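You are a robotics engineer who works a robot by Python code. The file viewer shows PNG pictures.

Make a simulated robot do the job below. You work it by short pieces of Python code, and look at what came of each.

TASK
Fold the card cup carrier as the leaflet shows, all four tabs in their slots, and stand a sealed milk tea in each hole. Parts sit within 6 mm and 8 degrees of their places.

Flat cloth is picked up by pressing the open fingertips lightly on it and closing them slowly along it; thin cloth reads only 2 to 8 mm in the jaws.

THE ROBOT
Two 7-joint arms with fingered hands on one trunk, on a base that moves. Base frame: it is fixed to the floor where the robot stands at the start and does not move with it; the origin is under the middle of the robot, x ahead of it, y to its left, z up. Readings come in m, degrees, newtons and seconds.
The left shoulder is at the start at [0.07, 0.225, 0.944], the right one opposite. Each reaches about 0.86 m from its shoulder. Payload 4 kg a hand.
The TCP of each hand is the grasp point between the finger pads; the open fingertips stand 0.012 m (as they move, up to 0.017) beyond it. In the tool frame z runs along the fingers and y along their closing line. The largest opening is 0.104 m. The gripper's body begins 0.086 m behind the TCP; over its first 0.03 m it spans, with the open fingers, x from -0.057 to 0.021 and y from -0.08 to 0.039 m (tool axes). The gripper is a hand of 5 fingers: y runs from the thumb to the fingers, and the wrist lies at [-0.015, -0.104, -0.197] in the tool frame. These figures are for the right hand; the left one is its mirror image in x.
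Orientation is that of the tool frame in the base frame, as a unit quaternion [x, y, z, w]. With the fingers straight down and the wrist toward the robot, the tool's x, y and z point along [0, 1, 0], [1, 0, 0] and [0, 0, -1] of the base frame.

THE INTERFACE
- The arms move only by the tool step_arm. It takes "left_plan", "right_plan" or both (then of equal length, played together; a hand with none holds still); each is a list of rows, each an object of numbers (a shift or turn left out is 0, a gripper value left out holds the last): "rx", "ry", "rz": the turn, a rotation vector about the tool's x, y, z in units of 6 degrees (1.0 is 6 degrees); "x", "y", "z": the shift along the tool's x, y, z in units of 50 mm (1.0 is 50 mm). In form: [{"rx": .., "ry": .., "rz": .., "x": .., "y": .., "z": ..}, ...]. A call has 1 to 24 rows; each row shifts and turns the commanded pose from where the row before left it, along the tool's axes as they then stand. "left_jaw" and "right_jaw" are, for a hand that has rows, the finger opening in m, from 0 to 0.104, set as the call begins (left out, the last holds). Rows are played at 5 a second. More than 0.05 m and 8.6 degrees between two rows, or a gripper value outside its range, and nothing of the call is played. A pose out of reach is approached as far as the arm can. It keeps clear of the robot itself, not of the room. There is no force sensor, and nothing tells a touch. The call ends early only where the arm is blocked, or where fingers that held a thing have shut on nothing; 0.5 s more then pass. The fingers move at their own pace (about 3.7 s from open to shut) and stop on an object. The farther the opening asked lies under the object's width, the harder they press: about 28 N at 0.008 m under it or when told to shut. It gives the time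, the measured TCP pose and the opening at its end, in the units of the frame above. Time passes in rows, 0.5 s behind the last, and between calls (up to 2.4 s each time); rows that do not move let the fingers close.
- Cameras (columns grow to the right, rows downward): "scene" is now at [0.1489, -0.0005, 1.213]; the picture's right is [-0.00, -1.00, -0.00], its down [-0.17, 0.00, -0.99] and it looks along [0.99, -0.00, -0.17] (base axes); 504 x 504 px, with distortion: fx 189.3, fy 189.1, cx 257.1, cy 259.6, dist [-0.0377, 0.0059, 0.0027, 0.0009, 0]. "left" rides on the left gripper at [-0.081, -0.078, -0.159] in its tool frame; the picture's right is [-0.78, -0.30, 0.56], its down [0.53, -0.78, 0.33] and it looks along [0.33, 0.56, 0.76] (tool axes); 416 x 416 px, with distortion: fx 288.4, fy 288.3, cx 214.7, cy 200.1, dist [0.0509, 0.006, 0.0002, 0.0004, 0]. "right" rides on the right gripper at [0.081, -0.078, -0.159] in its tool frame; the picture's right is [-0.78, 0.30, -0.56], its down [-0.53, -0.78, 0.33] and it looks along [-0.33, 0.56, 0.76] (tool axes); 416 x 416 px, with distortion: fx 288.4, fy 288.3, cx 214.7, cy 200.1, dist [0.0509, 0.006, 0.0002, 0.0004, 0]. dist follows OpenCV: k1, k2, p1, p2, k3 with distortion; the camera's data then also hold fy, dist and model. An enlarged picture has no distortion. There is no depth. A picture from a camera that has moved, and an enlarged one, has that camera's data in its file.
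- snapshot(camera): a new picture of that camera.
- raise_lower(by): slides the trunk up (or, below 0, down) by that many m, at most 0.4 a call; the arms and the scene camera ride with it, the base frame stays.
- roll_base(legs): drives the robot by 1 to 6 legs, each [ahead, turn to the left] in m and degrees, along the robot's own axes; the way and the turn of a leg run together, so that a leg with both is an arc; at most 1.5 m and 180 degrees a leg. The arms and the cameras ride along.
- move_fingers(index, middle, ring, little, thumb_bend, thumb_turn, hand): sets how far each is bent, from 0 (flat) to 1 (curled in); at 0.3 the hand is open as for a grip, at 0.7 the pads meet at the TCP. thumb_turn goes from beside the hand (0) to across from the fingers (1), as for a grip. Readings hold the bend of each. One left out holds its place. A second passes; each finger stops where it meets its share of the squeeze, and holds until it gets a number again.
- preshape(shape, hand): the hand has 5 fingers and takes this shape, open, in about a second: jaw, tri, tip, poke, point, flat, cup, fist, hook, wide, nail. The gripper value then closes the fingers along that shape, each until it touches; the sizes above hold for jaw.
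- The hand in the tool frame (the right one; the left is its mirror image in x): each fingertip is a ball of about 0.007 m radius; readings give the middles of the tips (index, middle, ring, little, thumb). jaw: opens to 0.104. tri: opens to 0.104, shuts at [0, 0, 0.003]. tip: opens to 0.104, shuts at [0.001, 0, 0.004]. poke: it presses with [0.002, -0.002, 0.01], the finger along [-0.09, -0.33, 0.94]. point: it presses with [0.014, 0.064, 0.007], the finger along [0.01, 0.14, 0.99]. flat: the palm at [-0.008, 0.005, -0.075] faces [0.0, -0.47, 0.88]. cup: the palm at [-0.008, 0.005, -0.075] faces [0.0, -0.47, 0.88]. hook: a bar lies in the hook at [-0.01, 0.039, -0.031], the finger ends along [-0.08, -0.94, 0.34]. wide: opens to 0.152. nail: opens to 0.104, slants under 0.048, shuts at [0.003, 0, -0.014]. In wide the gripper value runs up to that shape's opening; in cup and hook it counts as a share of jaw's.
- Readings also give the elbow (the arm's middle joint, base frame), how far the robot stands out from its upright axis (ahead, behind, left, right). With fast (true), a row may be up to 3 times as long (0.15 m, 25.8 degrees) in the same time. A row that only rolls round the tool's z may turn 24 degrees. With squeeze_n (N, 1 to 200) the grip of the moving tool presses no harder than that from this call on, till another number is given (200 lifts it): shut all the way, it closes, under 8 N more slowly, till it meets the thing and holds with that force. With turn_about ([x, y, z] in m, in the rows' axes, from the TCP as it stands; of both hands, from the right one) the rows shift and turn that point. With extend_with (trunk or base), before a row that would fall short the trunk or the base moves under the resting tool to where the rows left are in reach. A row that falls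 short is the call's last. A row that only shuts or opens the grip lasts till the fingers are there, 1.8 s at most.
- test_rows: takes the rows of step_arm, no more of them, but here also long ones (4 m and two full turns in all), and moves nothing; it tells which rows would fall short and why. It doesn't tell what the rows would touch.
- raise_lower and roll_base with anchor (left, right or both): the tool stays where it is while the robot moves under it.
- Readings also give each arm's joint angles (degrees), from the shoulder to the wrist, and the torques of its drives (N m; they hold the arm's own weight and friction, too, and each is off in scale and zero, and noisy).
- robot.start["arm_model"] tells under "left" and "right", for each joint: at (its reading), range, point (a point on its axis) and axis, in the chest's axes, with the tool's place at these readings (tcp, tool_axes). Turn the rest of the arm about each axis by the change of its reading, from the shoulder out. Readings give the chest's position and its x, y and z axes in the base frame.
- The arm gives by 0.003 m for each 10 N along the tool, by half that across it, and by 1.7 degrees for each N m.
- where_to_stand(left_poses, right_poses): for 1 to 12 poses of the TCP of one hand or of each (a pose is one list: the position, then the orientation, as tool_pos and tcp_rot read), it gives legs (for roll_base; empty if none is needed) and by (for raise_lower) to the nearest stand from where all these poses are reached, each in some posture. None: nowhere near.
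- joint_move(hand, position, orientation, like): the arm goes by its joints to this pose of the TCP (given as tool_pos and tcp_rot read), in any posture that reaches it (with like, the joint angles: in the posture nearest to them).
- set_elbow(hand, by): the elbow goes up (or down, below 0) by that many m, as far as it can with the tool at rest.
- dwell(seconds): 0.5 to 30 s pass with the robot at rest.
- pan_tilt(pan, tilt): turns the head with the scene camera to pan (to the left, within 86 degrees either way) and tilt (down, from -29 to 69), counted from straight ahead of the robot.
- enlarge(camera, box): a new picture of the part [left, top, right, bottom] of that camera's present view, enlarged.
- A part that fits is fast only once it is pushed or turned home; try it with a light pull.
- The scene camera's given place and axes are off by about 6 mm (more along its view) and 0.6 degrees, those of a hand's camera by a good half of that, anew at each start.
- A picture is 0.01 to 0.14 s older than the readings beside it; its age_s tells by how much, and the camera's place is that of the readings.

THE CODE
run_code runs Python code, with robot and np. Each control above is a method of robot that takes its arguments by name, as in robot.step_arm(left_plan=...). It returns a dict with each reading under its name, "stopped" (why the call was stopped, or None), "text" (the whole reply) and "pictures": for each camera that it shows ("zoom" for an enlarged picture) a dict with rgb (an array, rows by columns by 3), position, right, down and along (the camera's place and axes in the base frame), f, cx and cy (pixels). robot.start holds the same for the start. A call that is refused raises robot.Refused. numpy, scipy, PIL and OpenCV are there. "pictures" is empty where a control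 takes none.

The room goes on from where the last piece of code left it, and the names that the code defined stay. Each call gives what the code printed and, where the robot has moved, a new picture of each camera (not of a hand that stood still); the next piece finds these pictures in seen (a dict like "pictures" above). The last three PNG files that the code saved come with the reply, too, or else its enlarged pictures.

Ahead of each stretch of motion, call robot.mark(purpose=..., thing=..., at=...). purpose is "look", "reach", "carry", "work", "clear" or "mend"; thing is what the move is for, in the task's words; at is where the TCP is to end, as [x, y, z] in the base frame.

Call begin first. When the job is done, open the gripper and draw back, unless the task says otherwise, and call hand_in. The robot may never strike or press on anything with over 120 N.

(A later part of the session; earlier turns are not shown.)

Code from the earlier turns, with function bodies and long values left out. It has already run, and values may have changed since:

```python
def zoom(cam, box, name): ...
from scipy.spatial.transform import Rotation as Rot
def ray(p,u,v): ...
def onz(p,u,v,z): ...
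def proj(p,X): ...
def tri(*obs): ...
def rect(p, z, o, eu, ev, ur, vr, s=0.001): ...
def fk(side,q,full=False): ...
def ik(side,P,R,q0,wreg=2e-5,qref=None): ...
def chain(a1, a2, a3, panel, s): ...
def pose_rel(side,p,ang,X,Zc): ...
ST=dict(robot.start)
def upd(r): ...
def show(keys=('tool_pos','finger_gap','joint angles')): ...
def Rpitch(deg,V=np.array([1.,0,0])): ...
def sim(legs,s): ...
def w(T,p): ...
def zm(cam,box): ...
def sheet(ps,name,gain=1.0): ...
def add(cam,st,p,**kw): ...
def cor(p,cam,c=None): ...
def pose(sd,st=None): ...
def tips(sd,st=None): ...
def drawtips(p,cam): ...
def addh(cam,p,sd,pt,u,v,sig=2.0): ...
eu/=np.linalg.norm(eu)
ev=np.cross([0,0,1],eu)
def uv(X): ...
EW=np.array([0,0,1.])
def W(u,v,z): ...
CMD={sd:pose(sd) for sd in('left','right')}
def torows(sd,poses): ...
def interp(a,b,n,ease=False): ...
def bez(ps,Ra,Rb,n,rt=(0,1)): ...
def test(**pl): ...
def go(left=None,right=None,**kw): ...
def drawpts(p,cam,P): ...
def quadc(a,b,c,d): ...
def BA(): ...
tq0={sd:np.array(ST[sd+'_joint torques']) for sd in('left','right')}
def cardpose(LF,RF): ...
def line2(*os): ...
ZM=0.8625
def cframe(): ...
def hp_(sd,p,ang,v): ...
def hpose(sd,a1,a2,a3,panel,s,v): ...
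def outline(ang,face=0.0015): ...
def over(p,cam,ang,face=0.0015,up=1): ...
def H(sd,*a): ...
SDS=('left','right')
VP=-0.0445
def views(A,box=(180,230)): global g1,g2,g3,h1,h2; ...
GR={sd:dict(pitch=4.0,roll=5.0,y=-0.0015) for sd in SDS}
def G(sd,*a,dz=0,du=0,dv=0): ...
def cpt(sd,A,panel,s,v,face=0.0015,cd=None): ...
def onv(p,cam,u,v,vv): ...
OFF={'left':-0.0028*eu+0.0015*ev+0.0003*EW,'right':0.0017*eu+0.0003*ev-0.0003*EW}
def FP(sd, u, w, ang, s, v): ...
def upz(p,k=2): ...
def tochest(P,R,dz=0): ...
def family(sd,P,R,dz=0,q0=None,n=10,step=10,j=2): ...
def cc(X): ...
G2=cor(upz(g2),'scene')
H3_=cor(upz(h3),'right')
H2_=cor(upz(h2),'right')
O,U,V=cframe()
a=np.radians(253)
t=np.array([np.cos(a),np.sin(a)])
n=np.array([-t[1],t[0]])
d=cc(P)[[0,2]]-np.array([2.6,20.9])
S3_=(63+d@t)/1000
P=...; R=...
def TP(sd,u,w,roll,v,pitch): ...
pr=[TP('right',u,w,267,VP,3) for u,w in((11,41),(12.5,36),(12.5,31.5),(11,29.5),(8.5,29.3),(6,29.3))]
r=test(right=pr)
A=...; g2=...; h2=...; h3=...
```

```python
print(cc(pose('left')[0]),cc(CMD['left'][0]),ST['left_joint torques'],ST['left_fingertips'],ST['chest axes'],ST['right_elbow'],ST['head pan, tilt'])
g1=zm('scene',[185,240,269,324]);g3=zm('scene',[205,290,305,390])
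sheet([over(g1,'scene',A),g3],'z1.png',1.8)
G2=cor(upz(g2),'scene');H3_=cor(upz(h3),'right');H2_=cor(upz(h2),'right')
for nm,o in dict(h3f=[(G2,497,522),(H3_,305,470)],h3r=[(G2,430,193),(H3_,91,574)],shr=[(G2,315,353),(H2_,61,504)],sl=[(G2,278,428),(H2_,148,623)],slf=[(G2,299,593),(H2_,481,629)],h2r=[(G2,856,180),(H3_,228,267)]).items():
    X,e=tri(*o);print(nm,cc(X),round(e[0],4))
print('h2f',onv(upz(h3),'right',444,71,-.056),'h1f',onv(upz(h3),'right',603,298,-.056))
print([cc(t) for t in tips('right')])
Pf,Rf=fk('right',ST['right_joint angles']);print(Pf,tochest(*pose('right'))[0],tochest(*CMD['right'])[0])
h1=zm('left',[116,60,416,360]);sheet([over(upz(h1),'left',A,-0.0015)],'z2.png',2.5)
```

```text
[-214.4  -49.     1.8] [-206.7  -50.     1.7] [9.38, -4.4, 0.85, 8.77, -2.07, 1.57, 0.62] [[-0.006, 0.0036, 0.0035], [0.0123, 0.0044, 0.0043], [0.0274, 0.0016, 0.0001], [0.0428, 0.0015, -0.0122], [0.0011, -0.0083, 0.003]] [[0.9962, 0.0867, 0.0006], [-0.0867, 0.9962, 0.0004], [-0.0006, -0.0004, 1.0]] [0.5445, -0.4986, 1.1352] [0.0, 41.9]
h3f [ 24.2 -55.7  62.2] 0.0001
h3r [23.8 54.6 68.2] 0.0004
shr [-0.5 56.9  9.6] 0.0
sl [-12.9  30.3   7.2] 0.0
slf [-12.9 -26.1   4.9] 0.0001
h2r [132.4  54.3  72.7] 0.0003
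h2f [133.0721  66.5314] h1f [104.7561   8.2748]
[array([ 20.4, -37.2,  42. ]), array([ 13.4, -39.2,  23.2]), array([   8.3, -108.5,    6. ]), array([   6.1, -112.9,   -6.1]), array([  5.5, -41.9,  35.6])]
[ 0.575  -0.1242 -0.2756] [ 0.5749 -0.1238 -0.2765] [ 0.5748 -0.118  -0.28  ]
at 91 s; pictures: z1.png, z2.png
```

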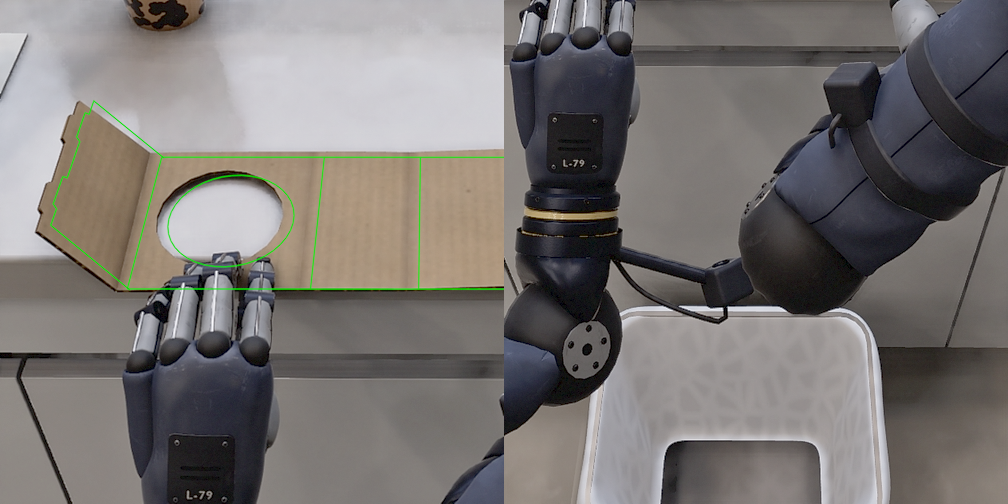

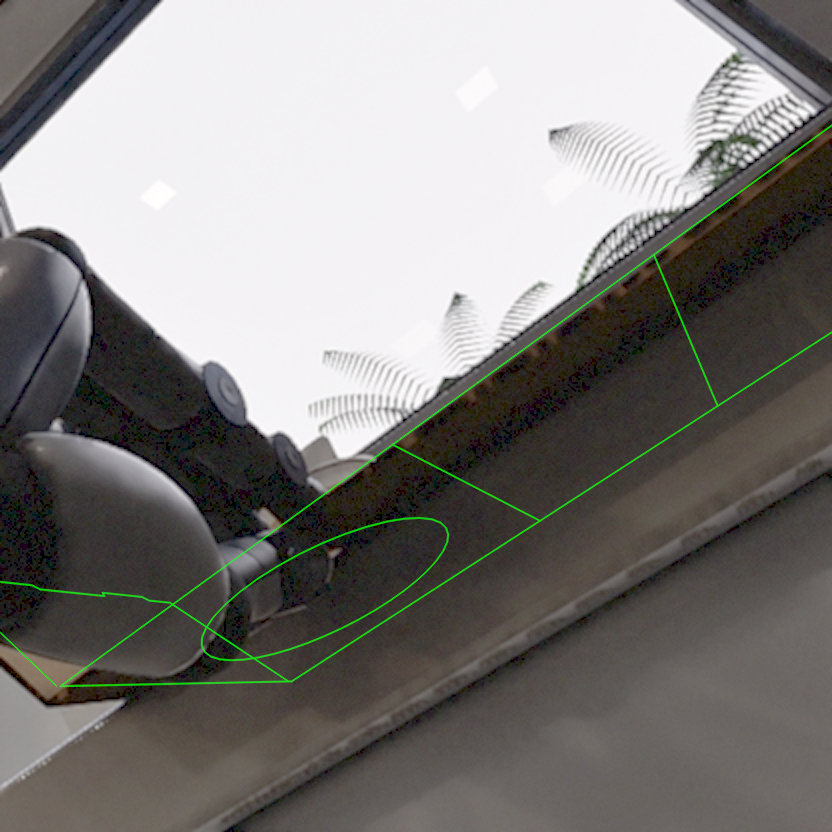

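```python
def jac(sd,q=None):
    q=np.array(ST[sd+'_joint angles'] if q is None else q,float);P,R=fk(sd,q);J=[];Rc=np.array(ST['chest axes']).T;B=np.stack([eu,ev,EW])@Rc
    for i in range(7):
        q2=q.copy();q2[i]+=0.01;P2,R2=fk(sd,q2);J.append(np.r_[B@(P2-P),B@Rot.from_matrix(R2@R.T).as_rotvec()]/np.radians(0.01))
    return np.array(J)
for sd,t0 in(('left',[8.93,0.48,4.31,6.06,-0.74,-0.62,0.15]),('right',[13.34,-5.9,5.08,1.1,-1.46,0.37,-0.5])):
    J=jac(sd);dt=-(np.array(ST[sd+'_joint torques'])-t0);wt=np.array([1,1,1.3,1.3,4,4,8])
    for nm,r in(('tcp',np.zeros(3)),('cam',np.stack([eu,ev,EW])@(np.array(h1['position'])-pose(sd)[0]))):
        M=J[:,:3]+np.cross(J[:,3:],r);F=np.linalg.lstsq(M*wt[:,None],dt*wt,rcond=None)[0];print(sd,nm,'F',F,'res',(M@F-dt).round(2))
print(cc(np.array(h1['position'])),cc(pose('right')[0]+pose('right')[1]@[-0.015,-0.104,-0.197]))
```

```text
left tcp F [-11.9969  -1.2781  -0.0829] res [ 0.06  0.8  -0.02  0.25 -0.01  0.06  0.05]
left cam F [-12.7287   6.688    1.186 ] res [ 3.46  1.51  0.95 -0.18 -0.71  1.31  0.11]
right tcp F [6.5785 0.4875 1.7692] res [-0.15  0.04  0.04 -0.07 -0.01 -0.07 -0.08]
right cam F [4.697  4.214  2.1771] res [ 1.16 -0.7   0.33 -0.8  -0.77  0.13 -0.23]
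[-137.4 -212.1  -71.2] [ -86.3 -243.7   18.5]
at 91 s; pictures: none, as the robot has not moved
```

```python
robot.mark(purpose='mend',thing='right half of the card cup carrier',at=TP('right',22,29.5,248,VP,3)[0].tolist())
go(right=interp(CMD['right'],TP('right',22,29.5,248,VP,3),5,True));print(ST['right_fingertips'],cc(pose('right')[0]),cc(pose('left')[0]),ST['left_joint torques'])
def rviews(A):
    global h2,g2,h3
    h2=zm('right',[165,235,265,335]);g2=zm('scene',[262,240,332,310]);h3=zm('right',[100,70,350,320])
    sheet([upz(h2),over(upz(h3),'right',A,-0.0015)],'z1.png',1.6);sheet([over(upz(g2),'scene',A,-0.0015)],'z2.png',1.4)
rviews({'left':(0,0,56),'right':(65,115,65)})
```

```text
right at [-0.0852 -0.141   0.8925] err mm [-0.9 -0.5  1.5] deg [-0.2  0.1 -0.1] gap 0.0001 q [79.9, 12.9, -128.1, 100.6, 15.7, -112.9, -112.7] tq [15.0, -1.58, 4.71, 1.82, -0.84, -0.55, -0.32]
t 92.6 chest [0.1304, -0.3318, 1.1717] ["right joints allow a turn about the tool's z of: [230.0, -20.0]"]
[[0.009, 0.0045, 0.0045], [-0.0085, 0.004, 0.0041], [-0.0249, -0.0041, -0.0654], [-0.037, -0.0059, -0.07], [-0.0008, -0.0078, 0.0017]] [ 20.6 -44.   30. ] [-209.8  -48.9    1.2] [9.2, 0.25, 4.23, 7.1, -0.92, -0.1, 0.12]
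at 93 s; pictures: scene, right, left, z1.png, z2.png
```

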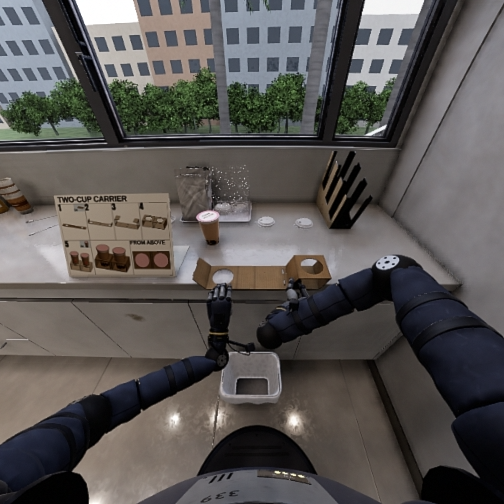

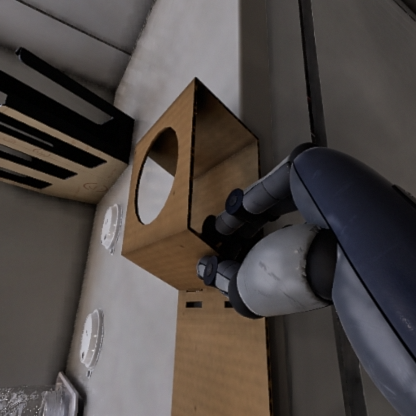

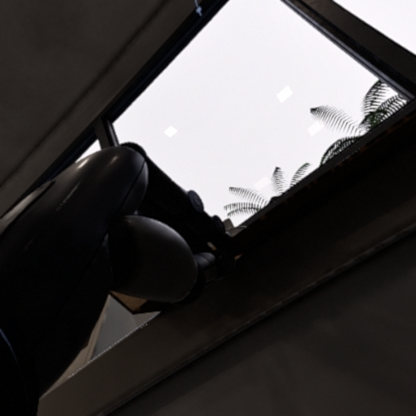

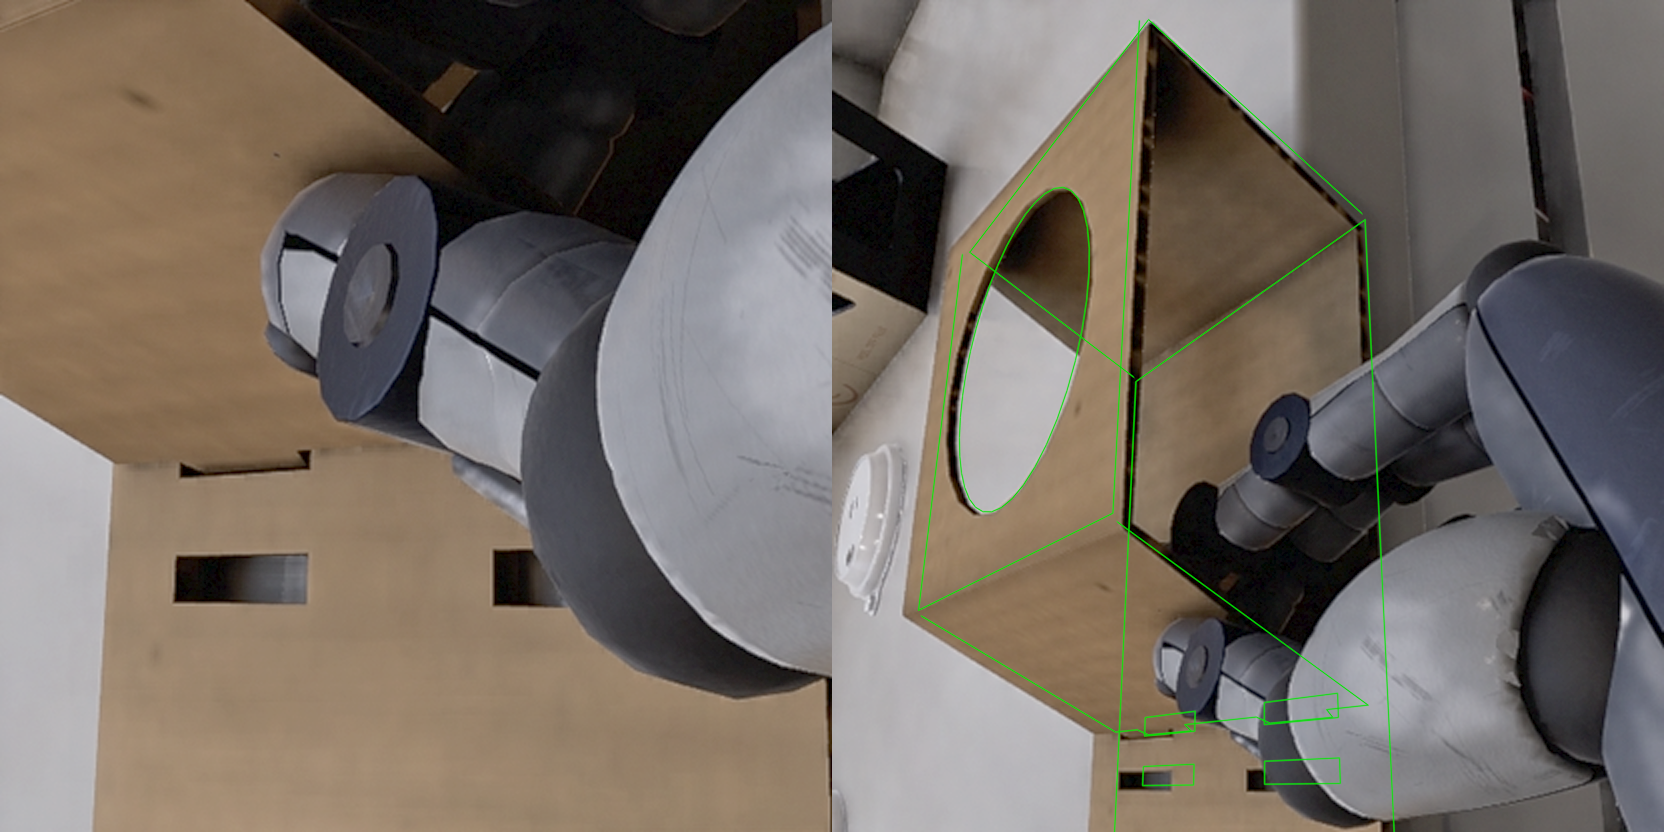

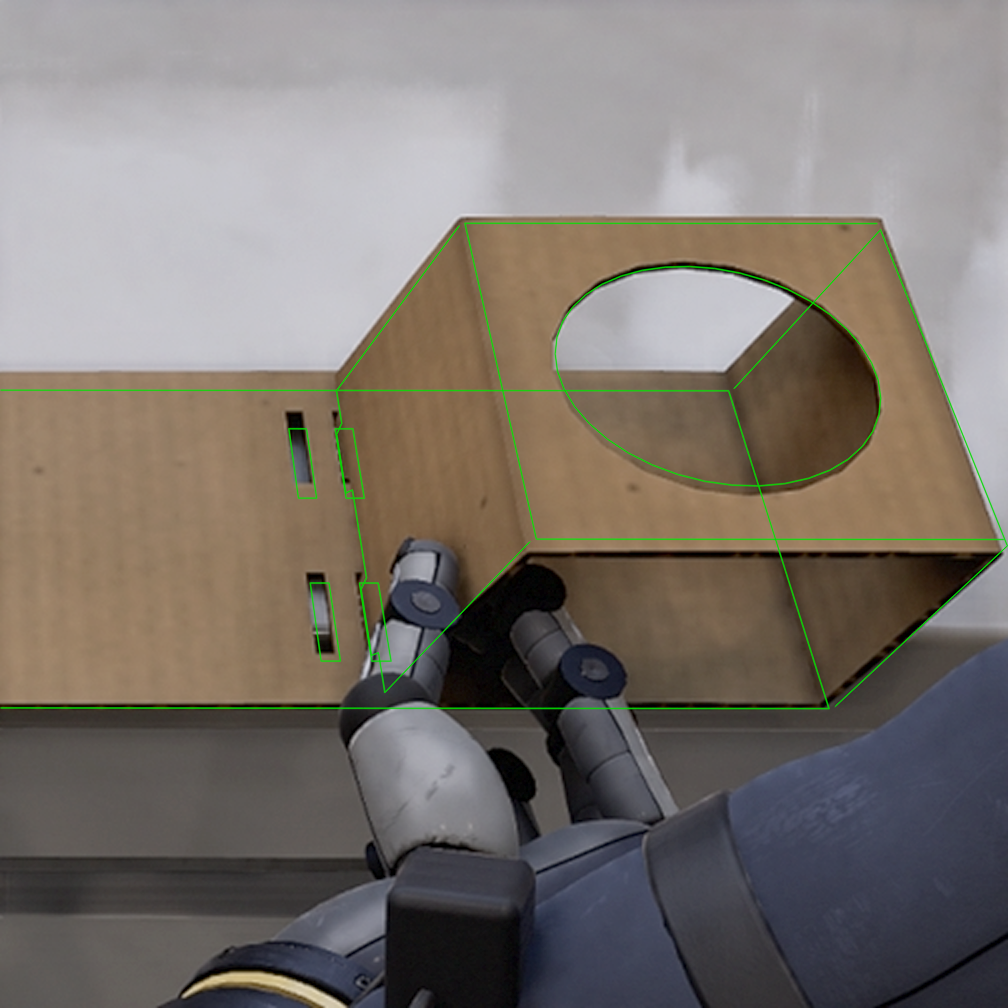

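```python
go(right=interp(CMD['right'],TP('right',29,30.5,242,VP,3),4,True));print(ST['right_fingertips'],cc(pose('right')[0]),cc(pose('left')[0]),ST['left_joint torques'])
rviews({'left':(0,0,56),'right':(65,115,65)})
```

```text
right at [-0.0802 -0.1418  0.8923] err mm [-3.  -1.4  0.3] deg [-0.   0.2  0.4] gap 0.0001 q [80.0, 15.8, -126.2, 103.2, 14.9, -110.3, -109.3] tq [15.5, 1.92, 3.96, 0.74, -0.24, -1.3, -0.08]
t 93.9 chest [0.1304, -0.3318, 1.1717] ["right joints allow a turn about the tool's z of: [140.0, -20.0]"]
[[0.0081, 0.0015, 0.0044], [-0.0089, 0.003, 0.0021], [-0.0249, -0.0041, -0.0654], [-0.037, -0.0059, -0.07], [-0.002, -0.0083, 0.002]] [ 25.5 -44.9  29.8] [-207.4  -50.1    1.8] [8.8, 2.4, 5.37, 5.69, -0.34, -1.15, -0.04]
at 94 s; pictures: scene, right, z1.png, z2.png
```

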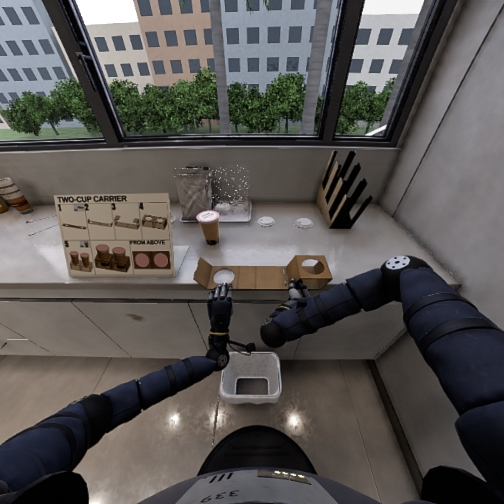

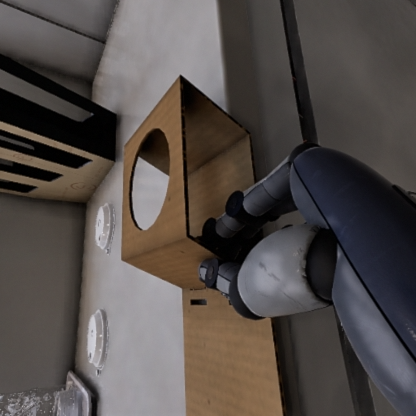

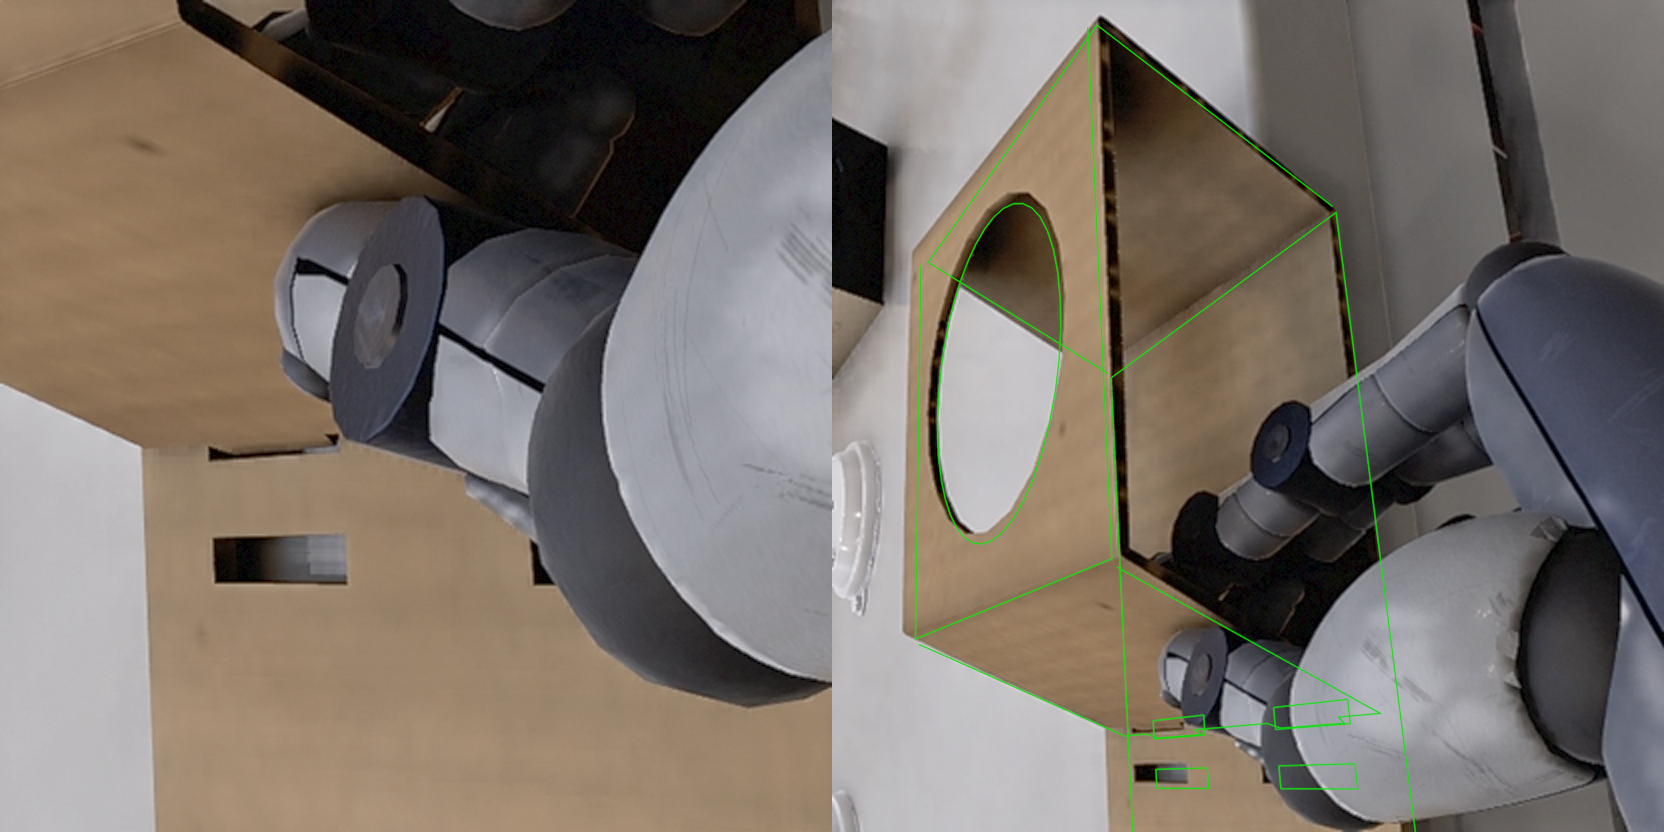

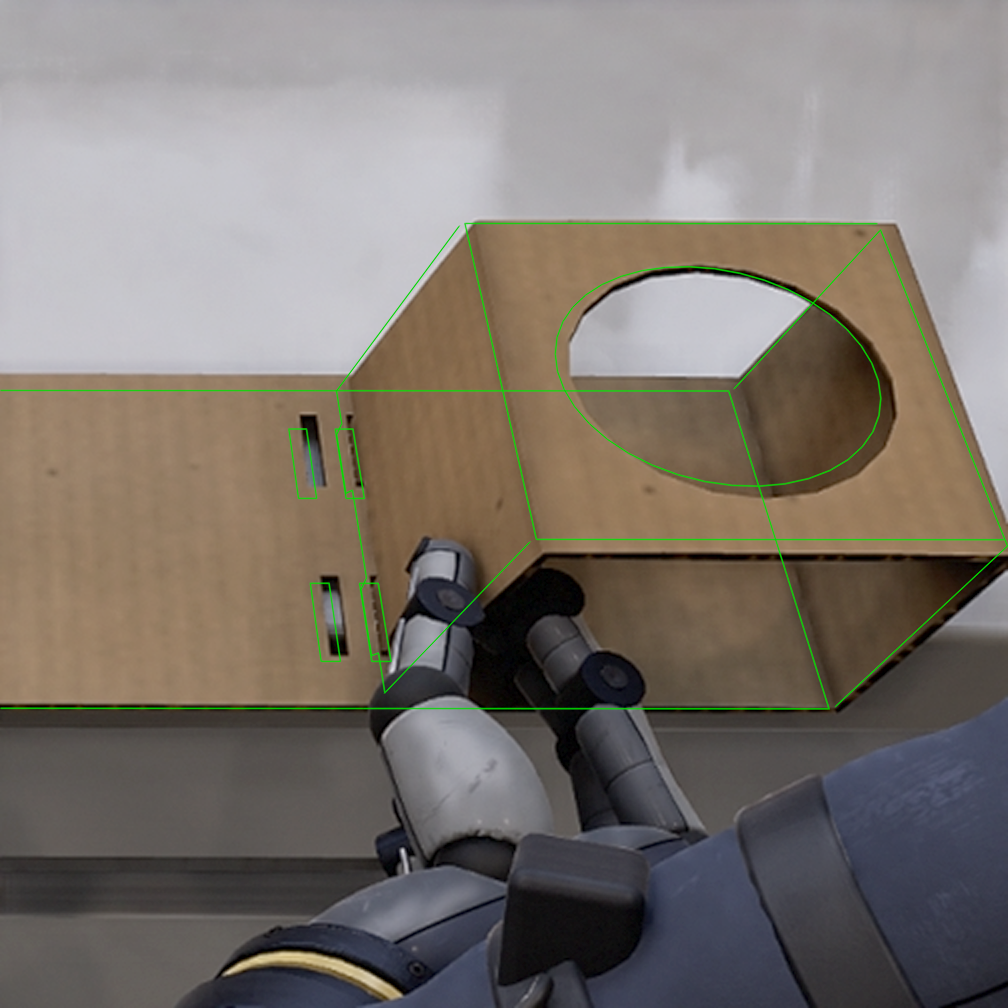

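```python
def CP(u,v,w):
    O,U,V=cframe();return O+(u*U+v*V+w*EW)/1000
O,U,V=cframe();RDc=Rpitch(90,V)
P0,R0=CMD['left'];P1=P0-0.03*V;PL=CP(-44,0,13)
seg=bez([P1,P1-0.03*V+0.06*EW,CP(-110,-60,110),CP(-44,0,70),PL+0.012*EW],R0,RDc,15,(0,0.9))
plf=[(P0,R0)]*3+[(P0-0.008*V,R0),(P0-0.019*V,R0),(P1,R0)]+seg
pr=interp(CMD['right'],TP('right',21.5,30,245,VP,3),2);pr+=[pr[-1]]*(len(plf)-2)
r=test(left=plf+[(PL,RDc)]*3,right=pr+[TP('right',25,55,245,VP,3),TP('right',7,42,267,VP,3),TP('right',7,30,267,VP,3)])
```

```text
every row is in reach
left fingertips at the last pose, as now bent (base frame): [[0.757, -0.352, 0.87], [0.755, -0.336, 0.871], [0.752, -0.32, 0.876], [0.75, -0.304, 0.887], [0.745, -0.348, 0.872]]
right fingertips at the last pose, as now bent (base frame): [[0.716, -0.403, 0.9], [0.715, -0.403, 0.883], [0.646, -0.404, 0.867], [0.641, -0.402, 0.855], [0.712, -0.392, 0.891]]
at 94 s; pictures: scene
```

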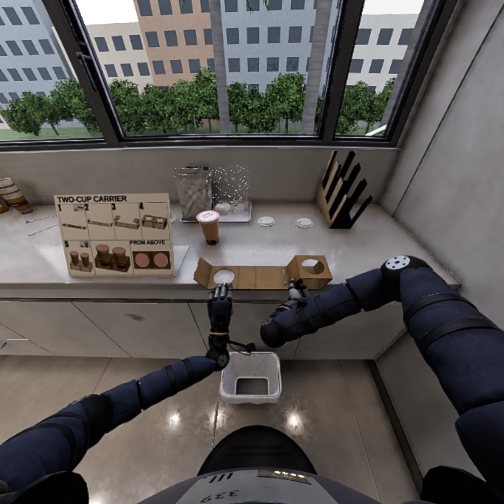

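```python
def spheres(sd,P,R):
    m=np.array([1 if sd=='right' else -1,1,1]);L=[((0.087,-0.087,-0.171),0.025),((0.05,-0.085,-0.17),0.012),((-0.015,-0.104,-0.197),0.05),((-0.015,-0.07,-0.153),0.045),((-0.017,-0.03,-0.11),0.04),((-0.017,0.01,-0.07),0.038),((0,-0.04,-0.06),0.02),((0,-0.022,-0.025),0.013),((-0.012,0.025,-0.03),0.028)]
    return np.array([P+R@(np.array(c)*m) for c,_ in L]),np.array([r for _,r in L])
def hgap(L,Rr):
    a,ra=spheres('left',*L);b,rb=spheres('right',*Rr);D=np.linalg.norm(a[:,None]-b[None],axis=2)-ra[:,None]-rb[None];return round(D.min()*1000),tuple(int(x) for x in np.unravel_index(D.argmin(),D.shape))
print([hgap(a,b) for a,b in zip(plf,pr)])
P1=P0-0.028*V-0.005*U
seg=bez([P1,CP(-250,-100,70),CP(-250,10,110),CP(-44,10,80),PL+0.012*EW],R0,RDc,16,(0.05,0.78))
plf=[(P0,R0)]*3+[(P0-0.008*V,R0),(P0-0.019*V,R0),(P1,R0)]+seg;pr+=[pr[-1]]*(len(plf)-len(pr))
print([hgap(a,b) for a,b in zip(plf,pr)])
print([hgap((PL,RDc),b) for b in (TP('right',25,55,245,VP,3),TP('right',7,42,267,VP,3),TP('right',7,30,267,VP,3))])
print([cc(P+R@np.array([0,-0.02,0.003])) for P,R in plf[4:12]])
r=test(left=plf,right=pr)
```

```text
[(75, (0, 2)), (71, (0, 2)), (71, (0, 2)), (70, (0, 2)), (70, (0, 2)), (70, (0, 2)), (44, (0, 2)), (17, (0, 2)), (-10, (0, 2)), (-32, (0, 2)), (-33, (0, 2)), (-13, (0, 2)), (-7, (0, 0)), (-21, (0, 0)), (-5, (0, 0)), (21, (0, 0)), (45, (2, 0)), (51, (6, 6)), (48, (7, 7)), (44, (7, 7)), (39, (6, 7))]
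[(75, (0, 2)), (71, (0, 2)), (71, (0, 2)), (70, (0, 2)), (70, (0, 2)), (72, (0, 2)), (62, (0, 2)), (36, (0, 2)), (13, (0, 2)), (-1, (0, 2)), (-1, (0, 2)), (12, (0, 2)), (34, (0, 2)), (34, (0, 0)), (40, (0, 0)), (57, (0, 0)), (79, (0, 0)), (84, (6, 6)), (71, (7, 7)), (58, (7, 7)), (47, (7, 7)), (39, (6, 7))]
[(26, (6, 7)), (19, (6, 7)), (27, (6, 7))]
[array([-208.1,  -67.4,  -18.4]), array([-213.1,  -76.4,  -18.4]), array([-218.1,  -79.1,   -9.1]), array([-224. ,  -81.9,    3.4]), array([-228.8,  -80.4,   18.9]), array([-229.2,  -73.3,   35.3]), array([-222. ,  -61.9,   49.3]), array([-207.9,  -50.1,   58.9])]
every row is in reach
left fingertips at the last pose, as now bent (base frame): [[0.757, -0.352, 0.883], [0.755, -0.336, 0.884], [0.753, -0.32, 0.889], [0.75, -0.304, 0.9], [0.745, -0.348, 0.885]]
right fingertips at the last pose, as now bent (base frame): [[0.717, -0.42, 0.899], [0.716, -0.414, 0.883], [0.646, -0.409, 0.87], [0.641, -0.403, 0.859], [0.713, -0.406, 0.894]]
at 94 s; pictures: scene
```

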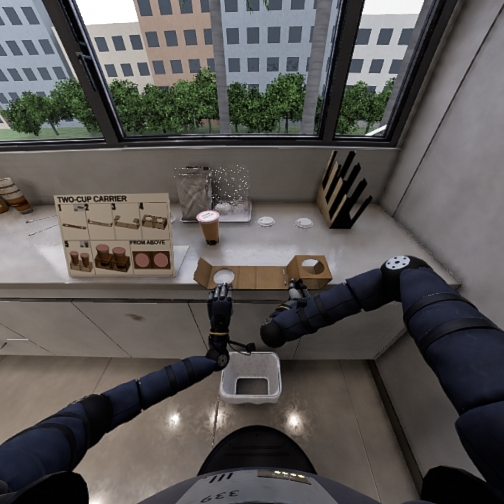

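```python
seg=bez([P1,CP(-275,-115,20),CP(-310,-70,130),CP(-200,30,110),CP(-44,5,80),PL+0.012*EW],R0,RDc,17,(0.1,0.8))
plf=[(P0,R0)]*3+[(P0-0.008*V,R0),(P0-0.019*V,R0),(P1,R0)]+seg;pr+=[pr[-1]]*(len(plf)-len(pr))
gaps=[hgap(a,b)[0] for a,b in zip(plf,pr)];print(gaps)
print([cc(P+R@np.array([0.043,0.025,-0.012])) for P,R in plf[5:15]])
print(max(np.linalg.norm(a[0]-b[0]) for a,b in zip(plf,plf[1:])))
r=test(left=plf,right=pr)
if min(gaps)>=18 and 'every row' in r['text']:
    robot.mark(purpose='mend',thing='hold the base of the card cup carrier down',at=PL.tolist())
    go(plf,pr,left_jaw=0.024)
    print(ST['left_fingertips'])
    rviews({'left':(0,0,56),'right':(65,115,65)})
```

```text
[75, 71, 71, 70, 70, 72, 73, 68, 51, 38, 30, 29, 36, 51, 51, 53, 65, 83, 90, 76, 60, 48, 39]
[array([-252.8,  -88.2,   30.4]), array([-263.2,  -93.6,   34.5]), array([-275.9,  -96.9,   42.9]), array([-288.9,  -94.5,   56.8]), array([-298.6,  -86.1,   75. ]), array([-299.7,  -70.7,   94.2]), array([-289.7,  -51.1,  108.8]), array([-271.9,  -32. ,  116.8]), array([-250. ,  -15.2,  119.2]), array([-226. ,   -1.2,  117.4])]
0.02648907704962065
every row is in reach
left fingertips at the last pose, as now bent (base frame): [[0.757, -0.352, 0.883], [0.755, -0.335, 0.884], [0.752, -0.32, 0.889], [0.75, -0.304, 0.9], [0.745, -0.348, 0.885]]
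right fingertips at the last pose, as now bent (base frame): [[0.717, -0.42, 0.899], [0.716, -0.414, 0.883], [0.646, -0.409, 0.87], [0.641, -0.403, 0.859], [0.713, -0.406, 0.894]]
left at [-0.1507 -0.097   0.8874] err mm [-0.8  0.3 -0.1] deg [-0.1  0.1  0.2] gap 0.0217 q [58.1, -0.8, -59.5, 75.5, 17.7, -87.0, 56.5] tq [15.55, -2.95, 6.11, 5.86, -0.82, 0.36, 0.01]
right at [-0.0858 -0.142   0.8927] err mm [-1.  -1.5  1.2] deg [-0.1  0.1  0.2] gap 0.0001 q [79.8, 13.9, -126.9, 101.5, 15.4, -111.7, -111.1] tq [15.2, -0.23, 4.57, 1.18, -0.53, -0.82, -0.21]
t 98.9 chest [0.1306, -0.3319, 1.1722] ["left joints allow a turn about the tool's z of: [110.0, -50.0]", "right joints allow a turn about the tool's z of: [220.0, -20.0]"]
[[-0.0059, 0.0195, 0.004], [0.0111, 0.0194, 0.0048], [0.0273, 0.0193, 0.0002], [0.0421, 0.0212, -0.0122], [0.0004, -0.0199, 0.0027]]
at 99 s; pictures: scene, right, left, z1.png, z2.png
```

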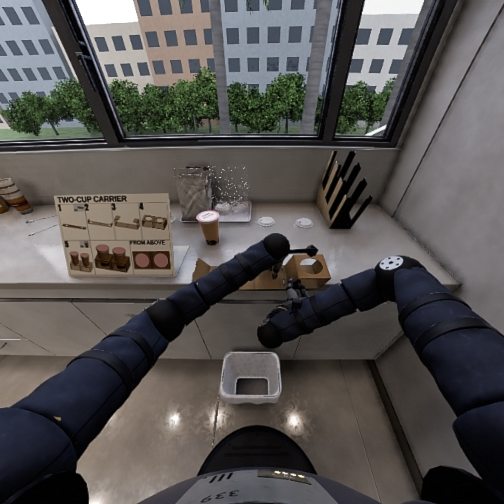

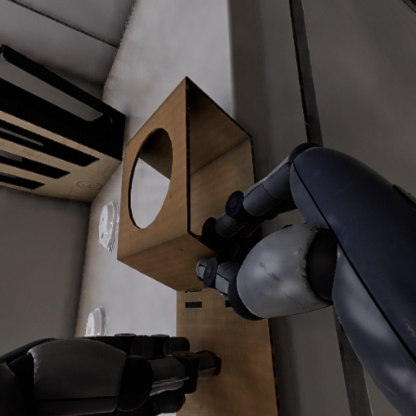

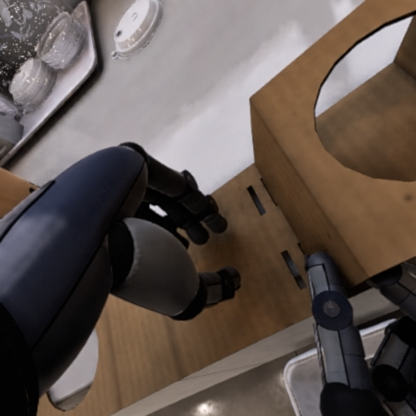

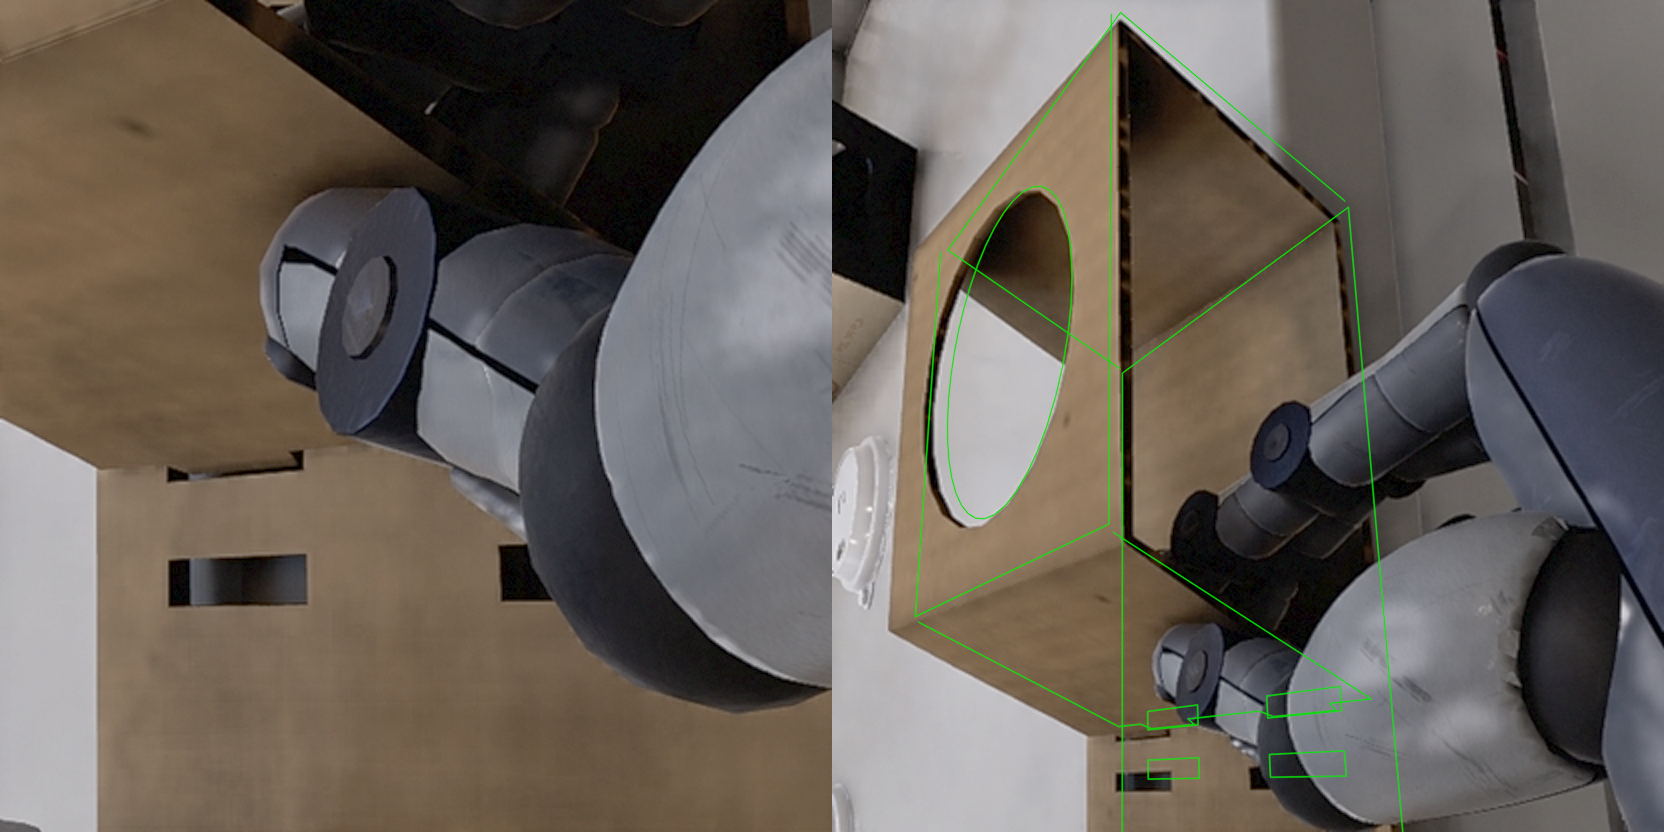

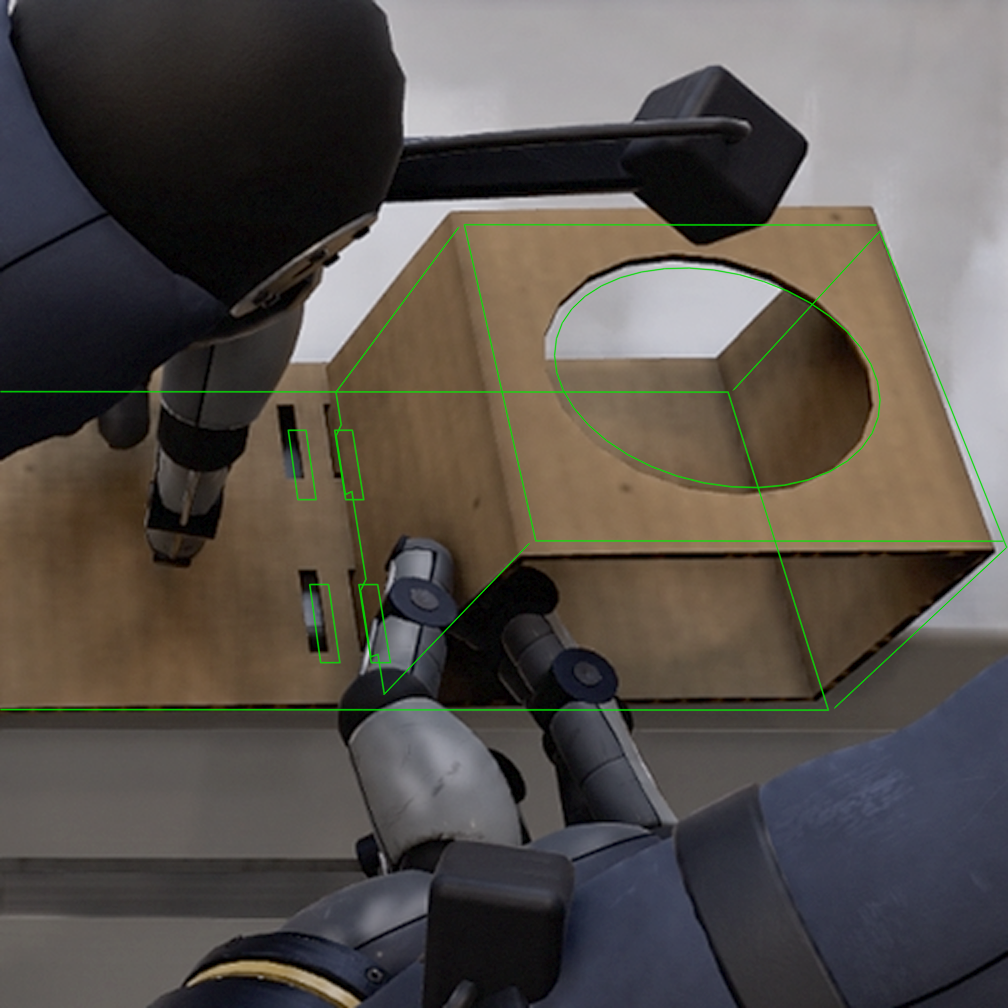

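```python
def tare():
    global tq0;tq0={sd:np.array(ST[sd+'_joint torques']) for sd in SDS}
def force():
    for sd in SDS:
        J=jac(sd);dt=-(np.array(ST[sd+'_joint torques'])-tq0[sd]);wt=np.array([1,1,1.3,1.3,4,4,8])
        F=np.linalg.lstsq(J[:,:3]*wt[:,None],dt*wt,rcond=None)[0];print(sd,'F',F.round(1),'tcp',cc(pose(sd)[0]),ST[sd+'_fingertips'][:2],ST[sd+'_fingertips'][4])
tare()
robot.mark(purpose='mend',thing='pull the leaning tabs out of their slots',at=TP('right',23,39,245,VP,3)[0].tolist())
plf=[(CP(-40,0,w),RDc) for w in (18,13,10,9,8.5,8,7.5,7.5)]
pr=[TP('right',u,w,245,VP,3) for u,w in((21.5,30),(21.5,30),(21.5,30),(22,32),(22,34),(22.5,36),(23,38),(23,39))]
go(plf,pr);force()
rviews({'left':(0,0,56),'right':(65,115,65)})
```

```text
left at [-0.1464 -0.0961  0.8745] err mm [-0.4  1.2  4.5] deg [-0.4 -0.1  0.2] gap 0.0218 q [56.9, -1.4, -60.1, 74.1, 16.5, -85.1, 56.9] tq [12.0, -2.4, 3.66, 3.04, -0.14, -0.19, -0.04]
right at [-0.085  -0.1409  0.9012] err mm [-1.7 -0.4  0.7] deg [-0.   0.1  0.2] gap 0.0001 q [80.7, 14.4, -126.5, 102.7, 15.8, -112.1, -111.6] tq [14.86, -1.42, 4.71, 1.53, -0.69, -0.92, -0.1]
t 101.7 chest [0.1299, -0.3319, 1.1729] ["left joints allow a turn about the tool's z of: [100.0, -40.0]", "right joints allow a turn about the tool's z of: [230.0, -20.0]"]
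left F [-0.3 -0.2  8.2] tcp [-40.4   1.2  12. ] [[-0.0058, 0.0187, 0.0039], [0.0111, 0.0209, 0.0034]] [-0.0003, -0.0159, 0.0018]
right F [ 1.1  2.2 -1.1] tcp [ 20.8 -43.9  38.7] [[0.0089, 0.002, 0.0048], [-0.0068, 0.0027, 0.0023]] [-0.0003, -0.0089, 0.0028]
at 102 s; pictures: scene, right, left, z1.png, z2.png
```

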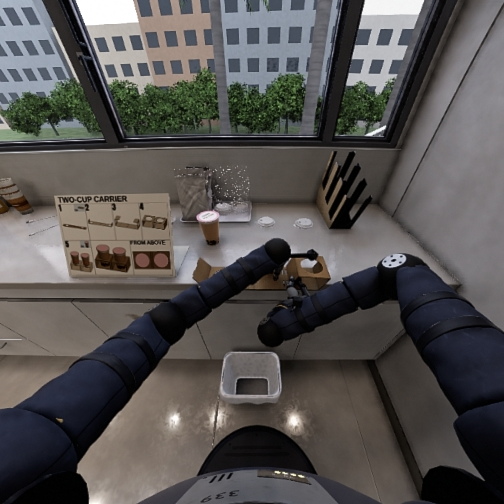

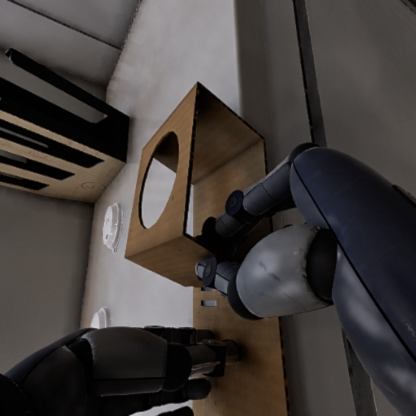

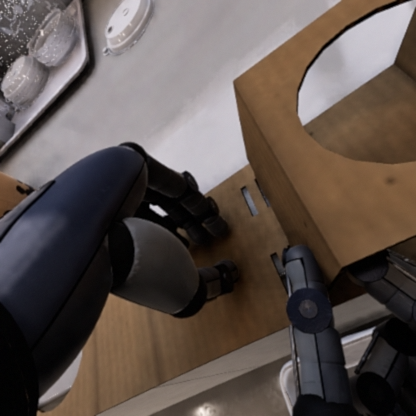

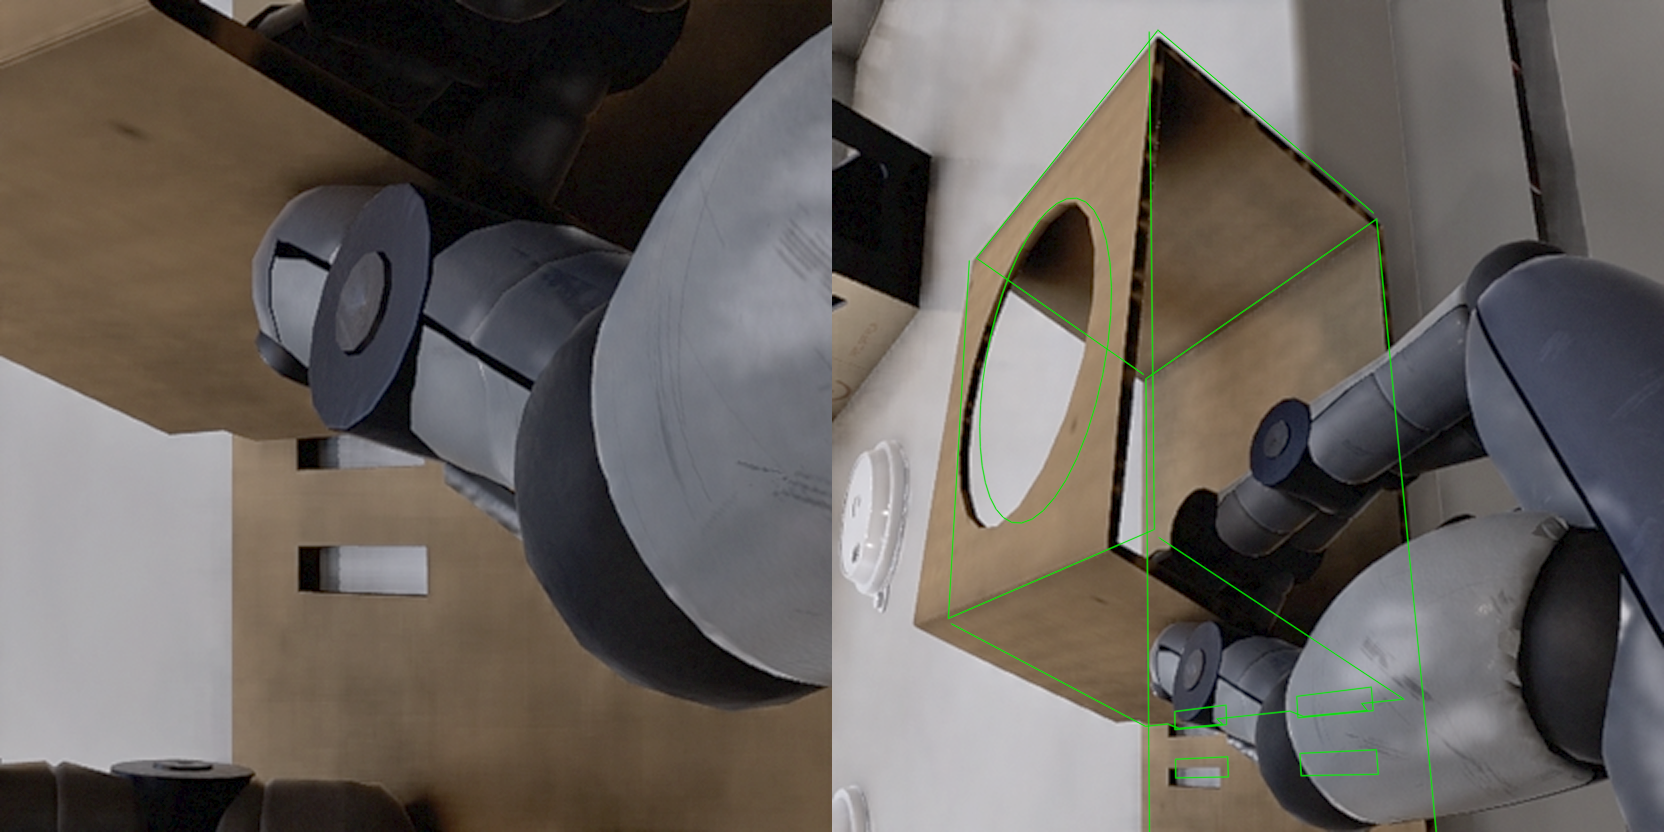

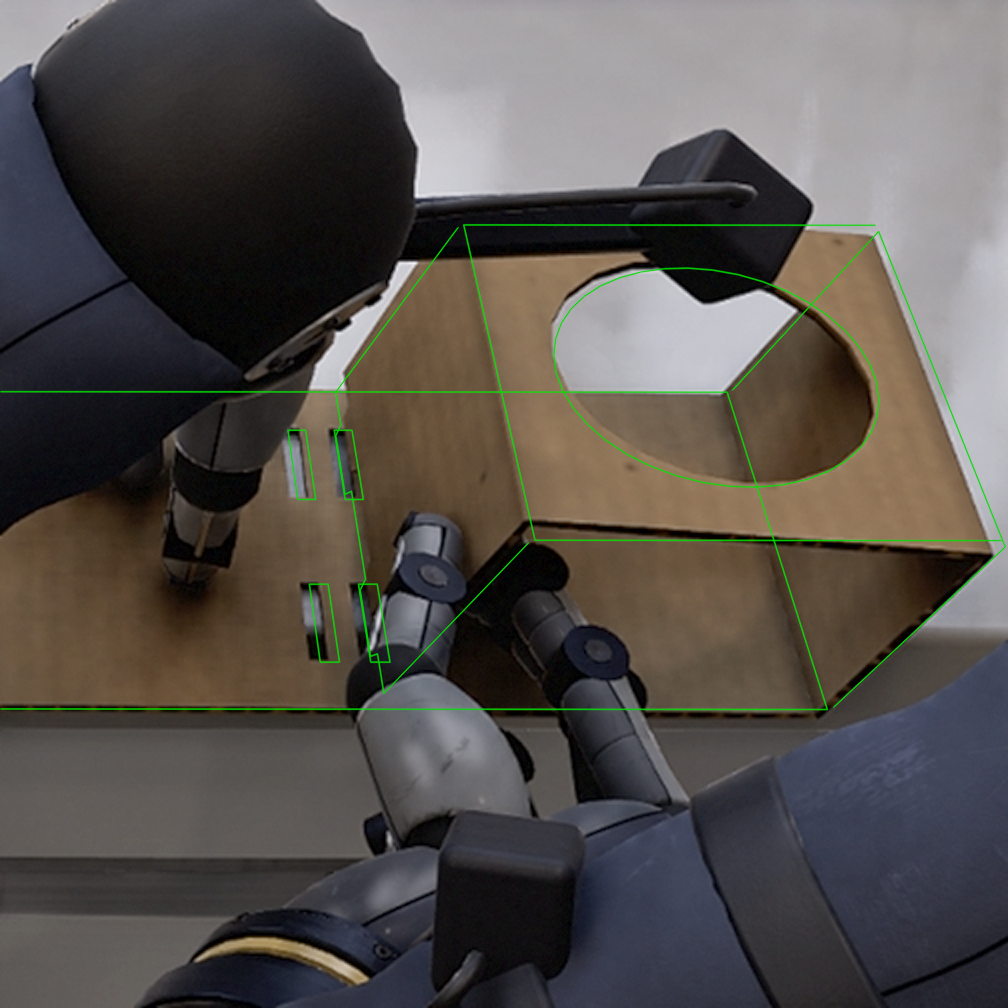

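```python
pr=[TP('right',4.8+33*np.sin(np.radians(267-a))*1.1+2*(267-a)/22,13.5+30*np.cos(np.radians(267-a)),a,VP-0.0005,3) for a in (248,253,258,262,265,267)]
r=test(right=pr)
if 'every row' in r['text']:
    robot.mark(purpose='work',thing='right tabs of the card cup carrier into their slots',at=TP('right',4.8,30,267,VP,3)[0].tolist())
    go(right=pr);force()
    rviews({'left':(0,0,56),'right':(90,84,96)})
    l2=zm('left',[190,90,390,290]);sheet([upz(l2)],'z3.png',1.6)
```

```text
every row is in reach
right fingertips at the last pose, as now bent (base frame): [[0.715, -0.401, 0.915], [0.714, -0.401, 0.898], [0.645, -0.402, 0.88], [0.641, -0.4, 0.869], [0.712, -0.39, 0.906]]
right at [-0.1022 -0.1423  0.9045] err mm [-0.8 -1.3 -0.5] deg [0.1 0.3 0.1] gap 0.0001 q [88.7, -2.4, -144.6, 96.2, 33.0, -115.1, -112.6] tq [15.82, -0.83, 3.69, -0.87, -0.58, -1.24, -0.2]
t 103.3 chest [0.1281, -0.3325, 1.17] ["right joints allow a turn about the tool's z of: [170.0, 0.0]"]
left F [-0.3 -0.1  8.7] tcp [-42.2   1.8  13.9] [[-0.0064, 0.0212, 0.004], [0.0112, 0.0183, 0.004]] [0.0004, -0.02, 0.0026]
right F [-1.2 -2.2 -1.5] tcp [  3.5 -45.2  42. ] [[0.0094, 0.0029, 0.0042], [-0.0068, 0.0027, 0.0023]] [0.0015, -0.0092, 0.0015]
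at 103 s; pictures: scene, right, z1.png, z2.png, z3.png
```

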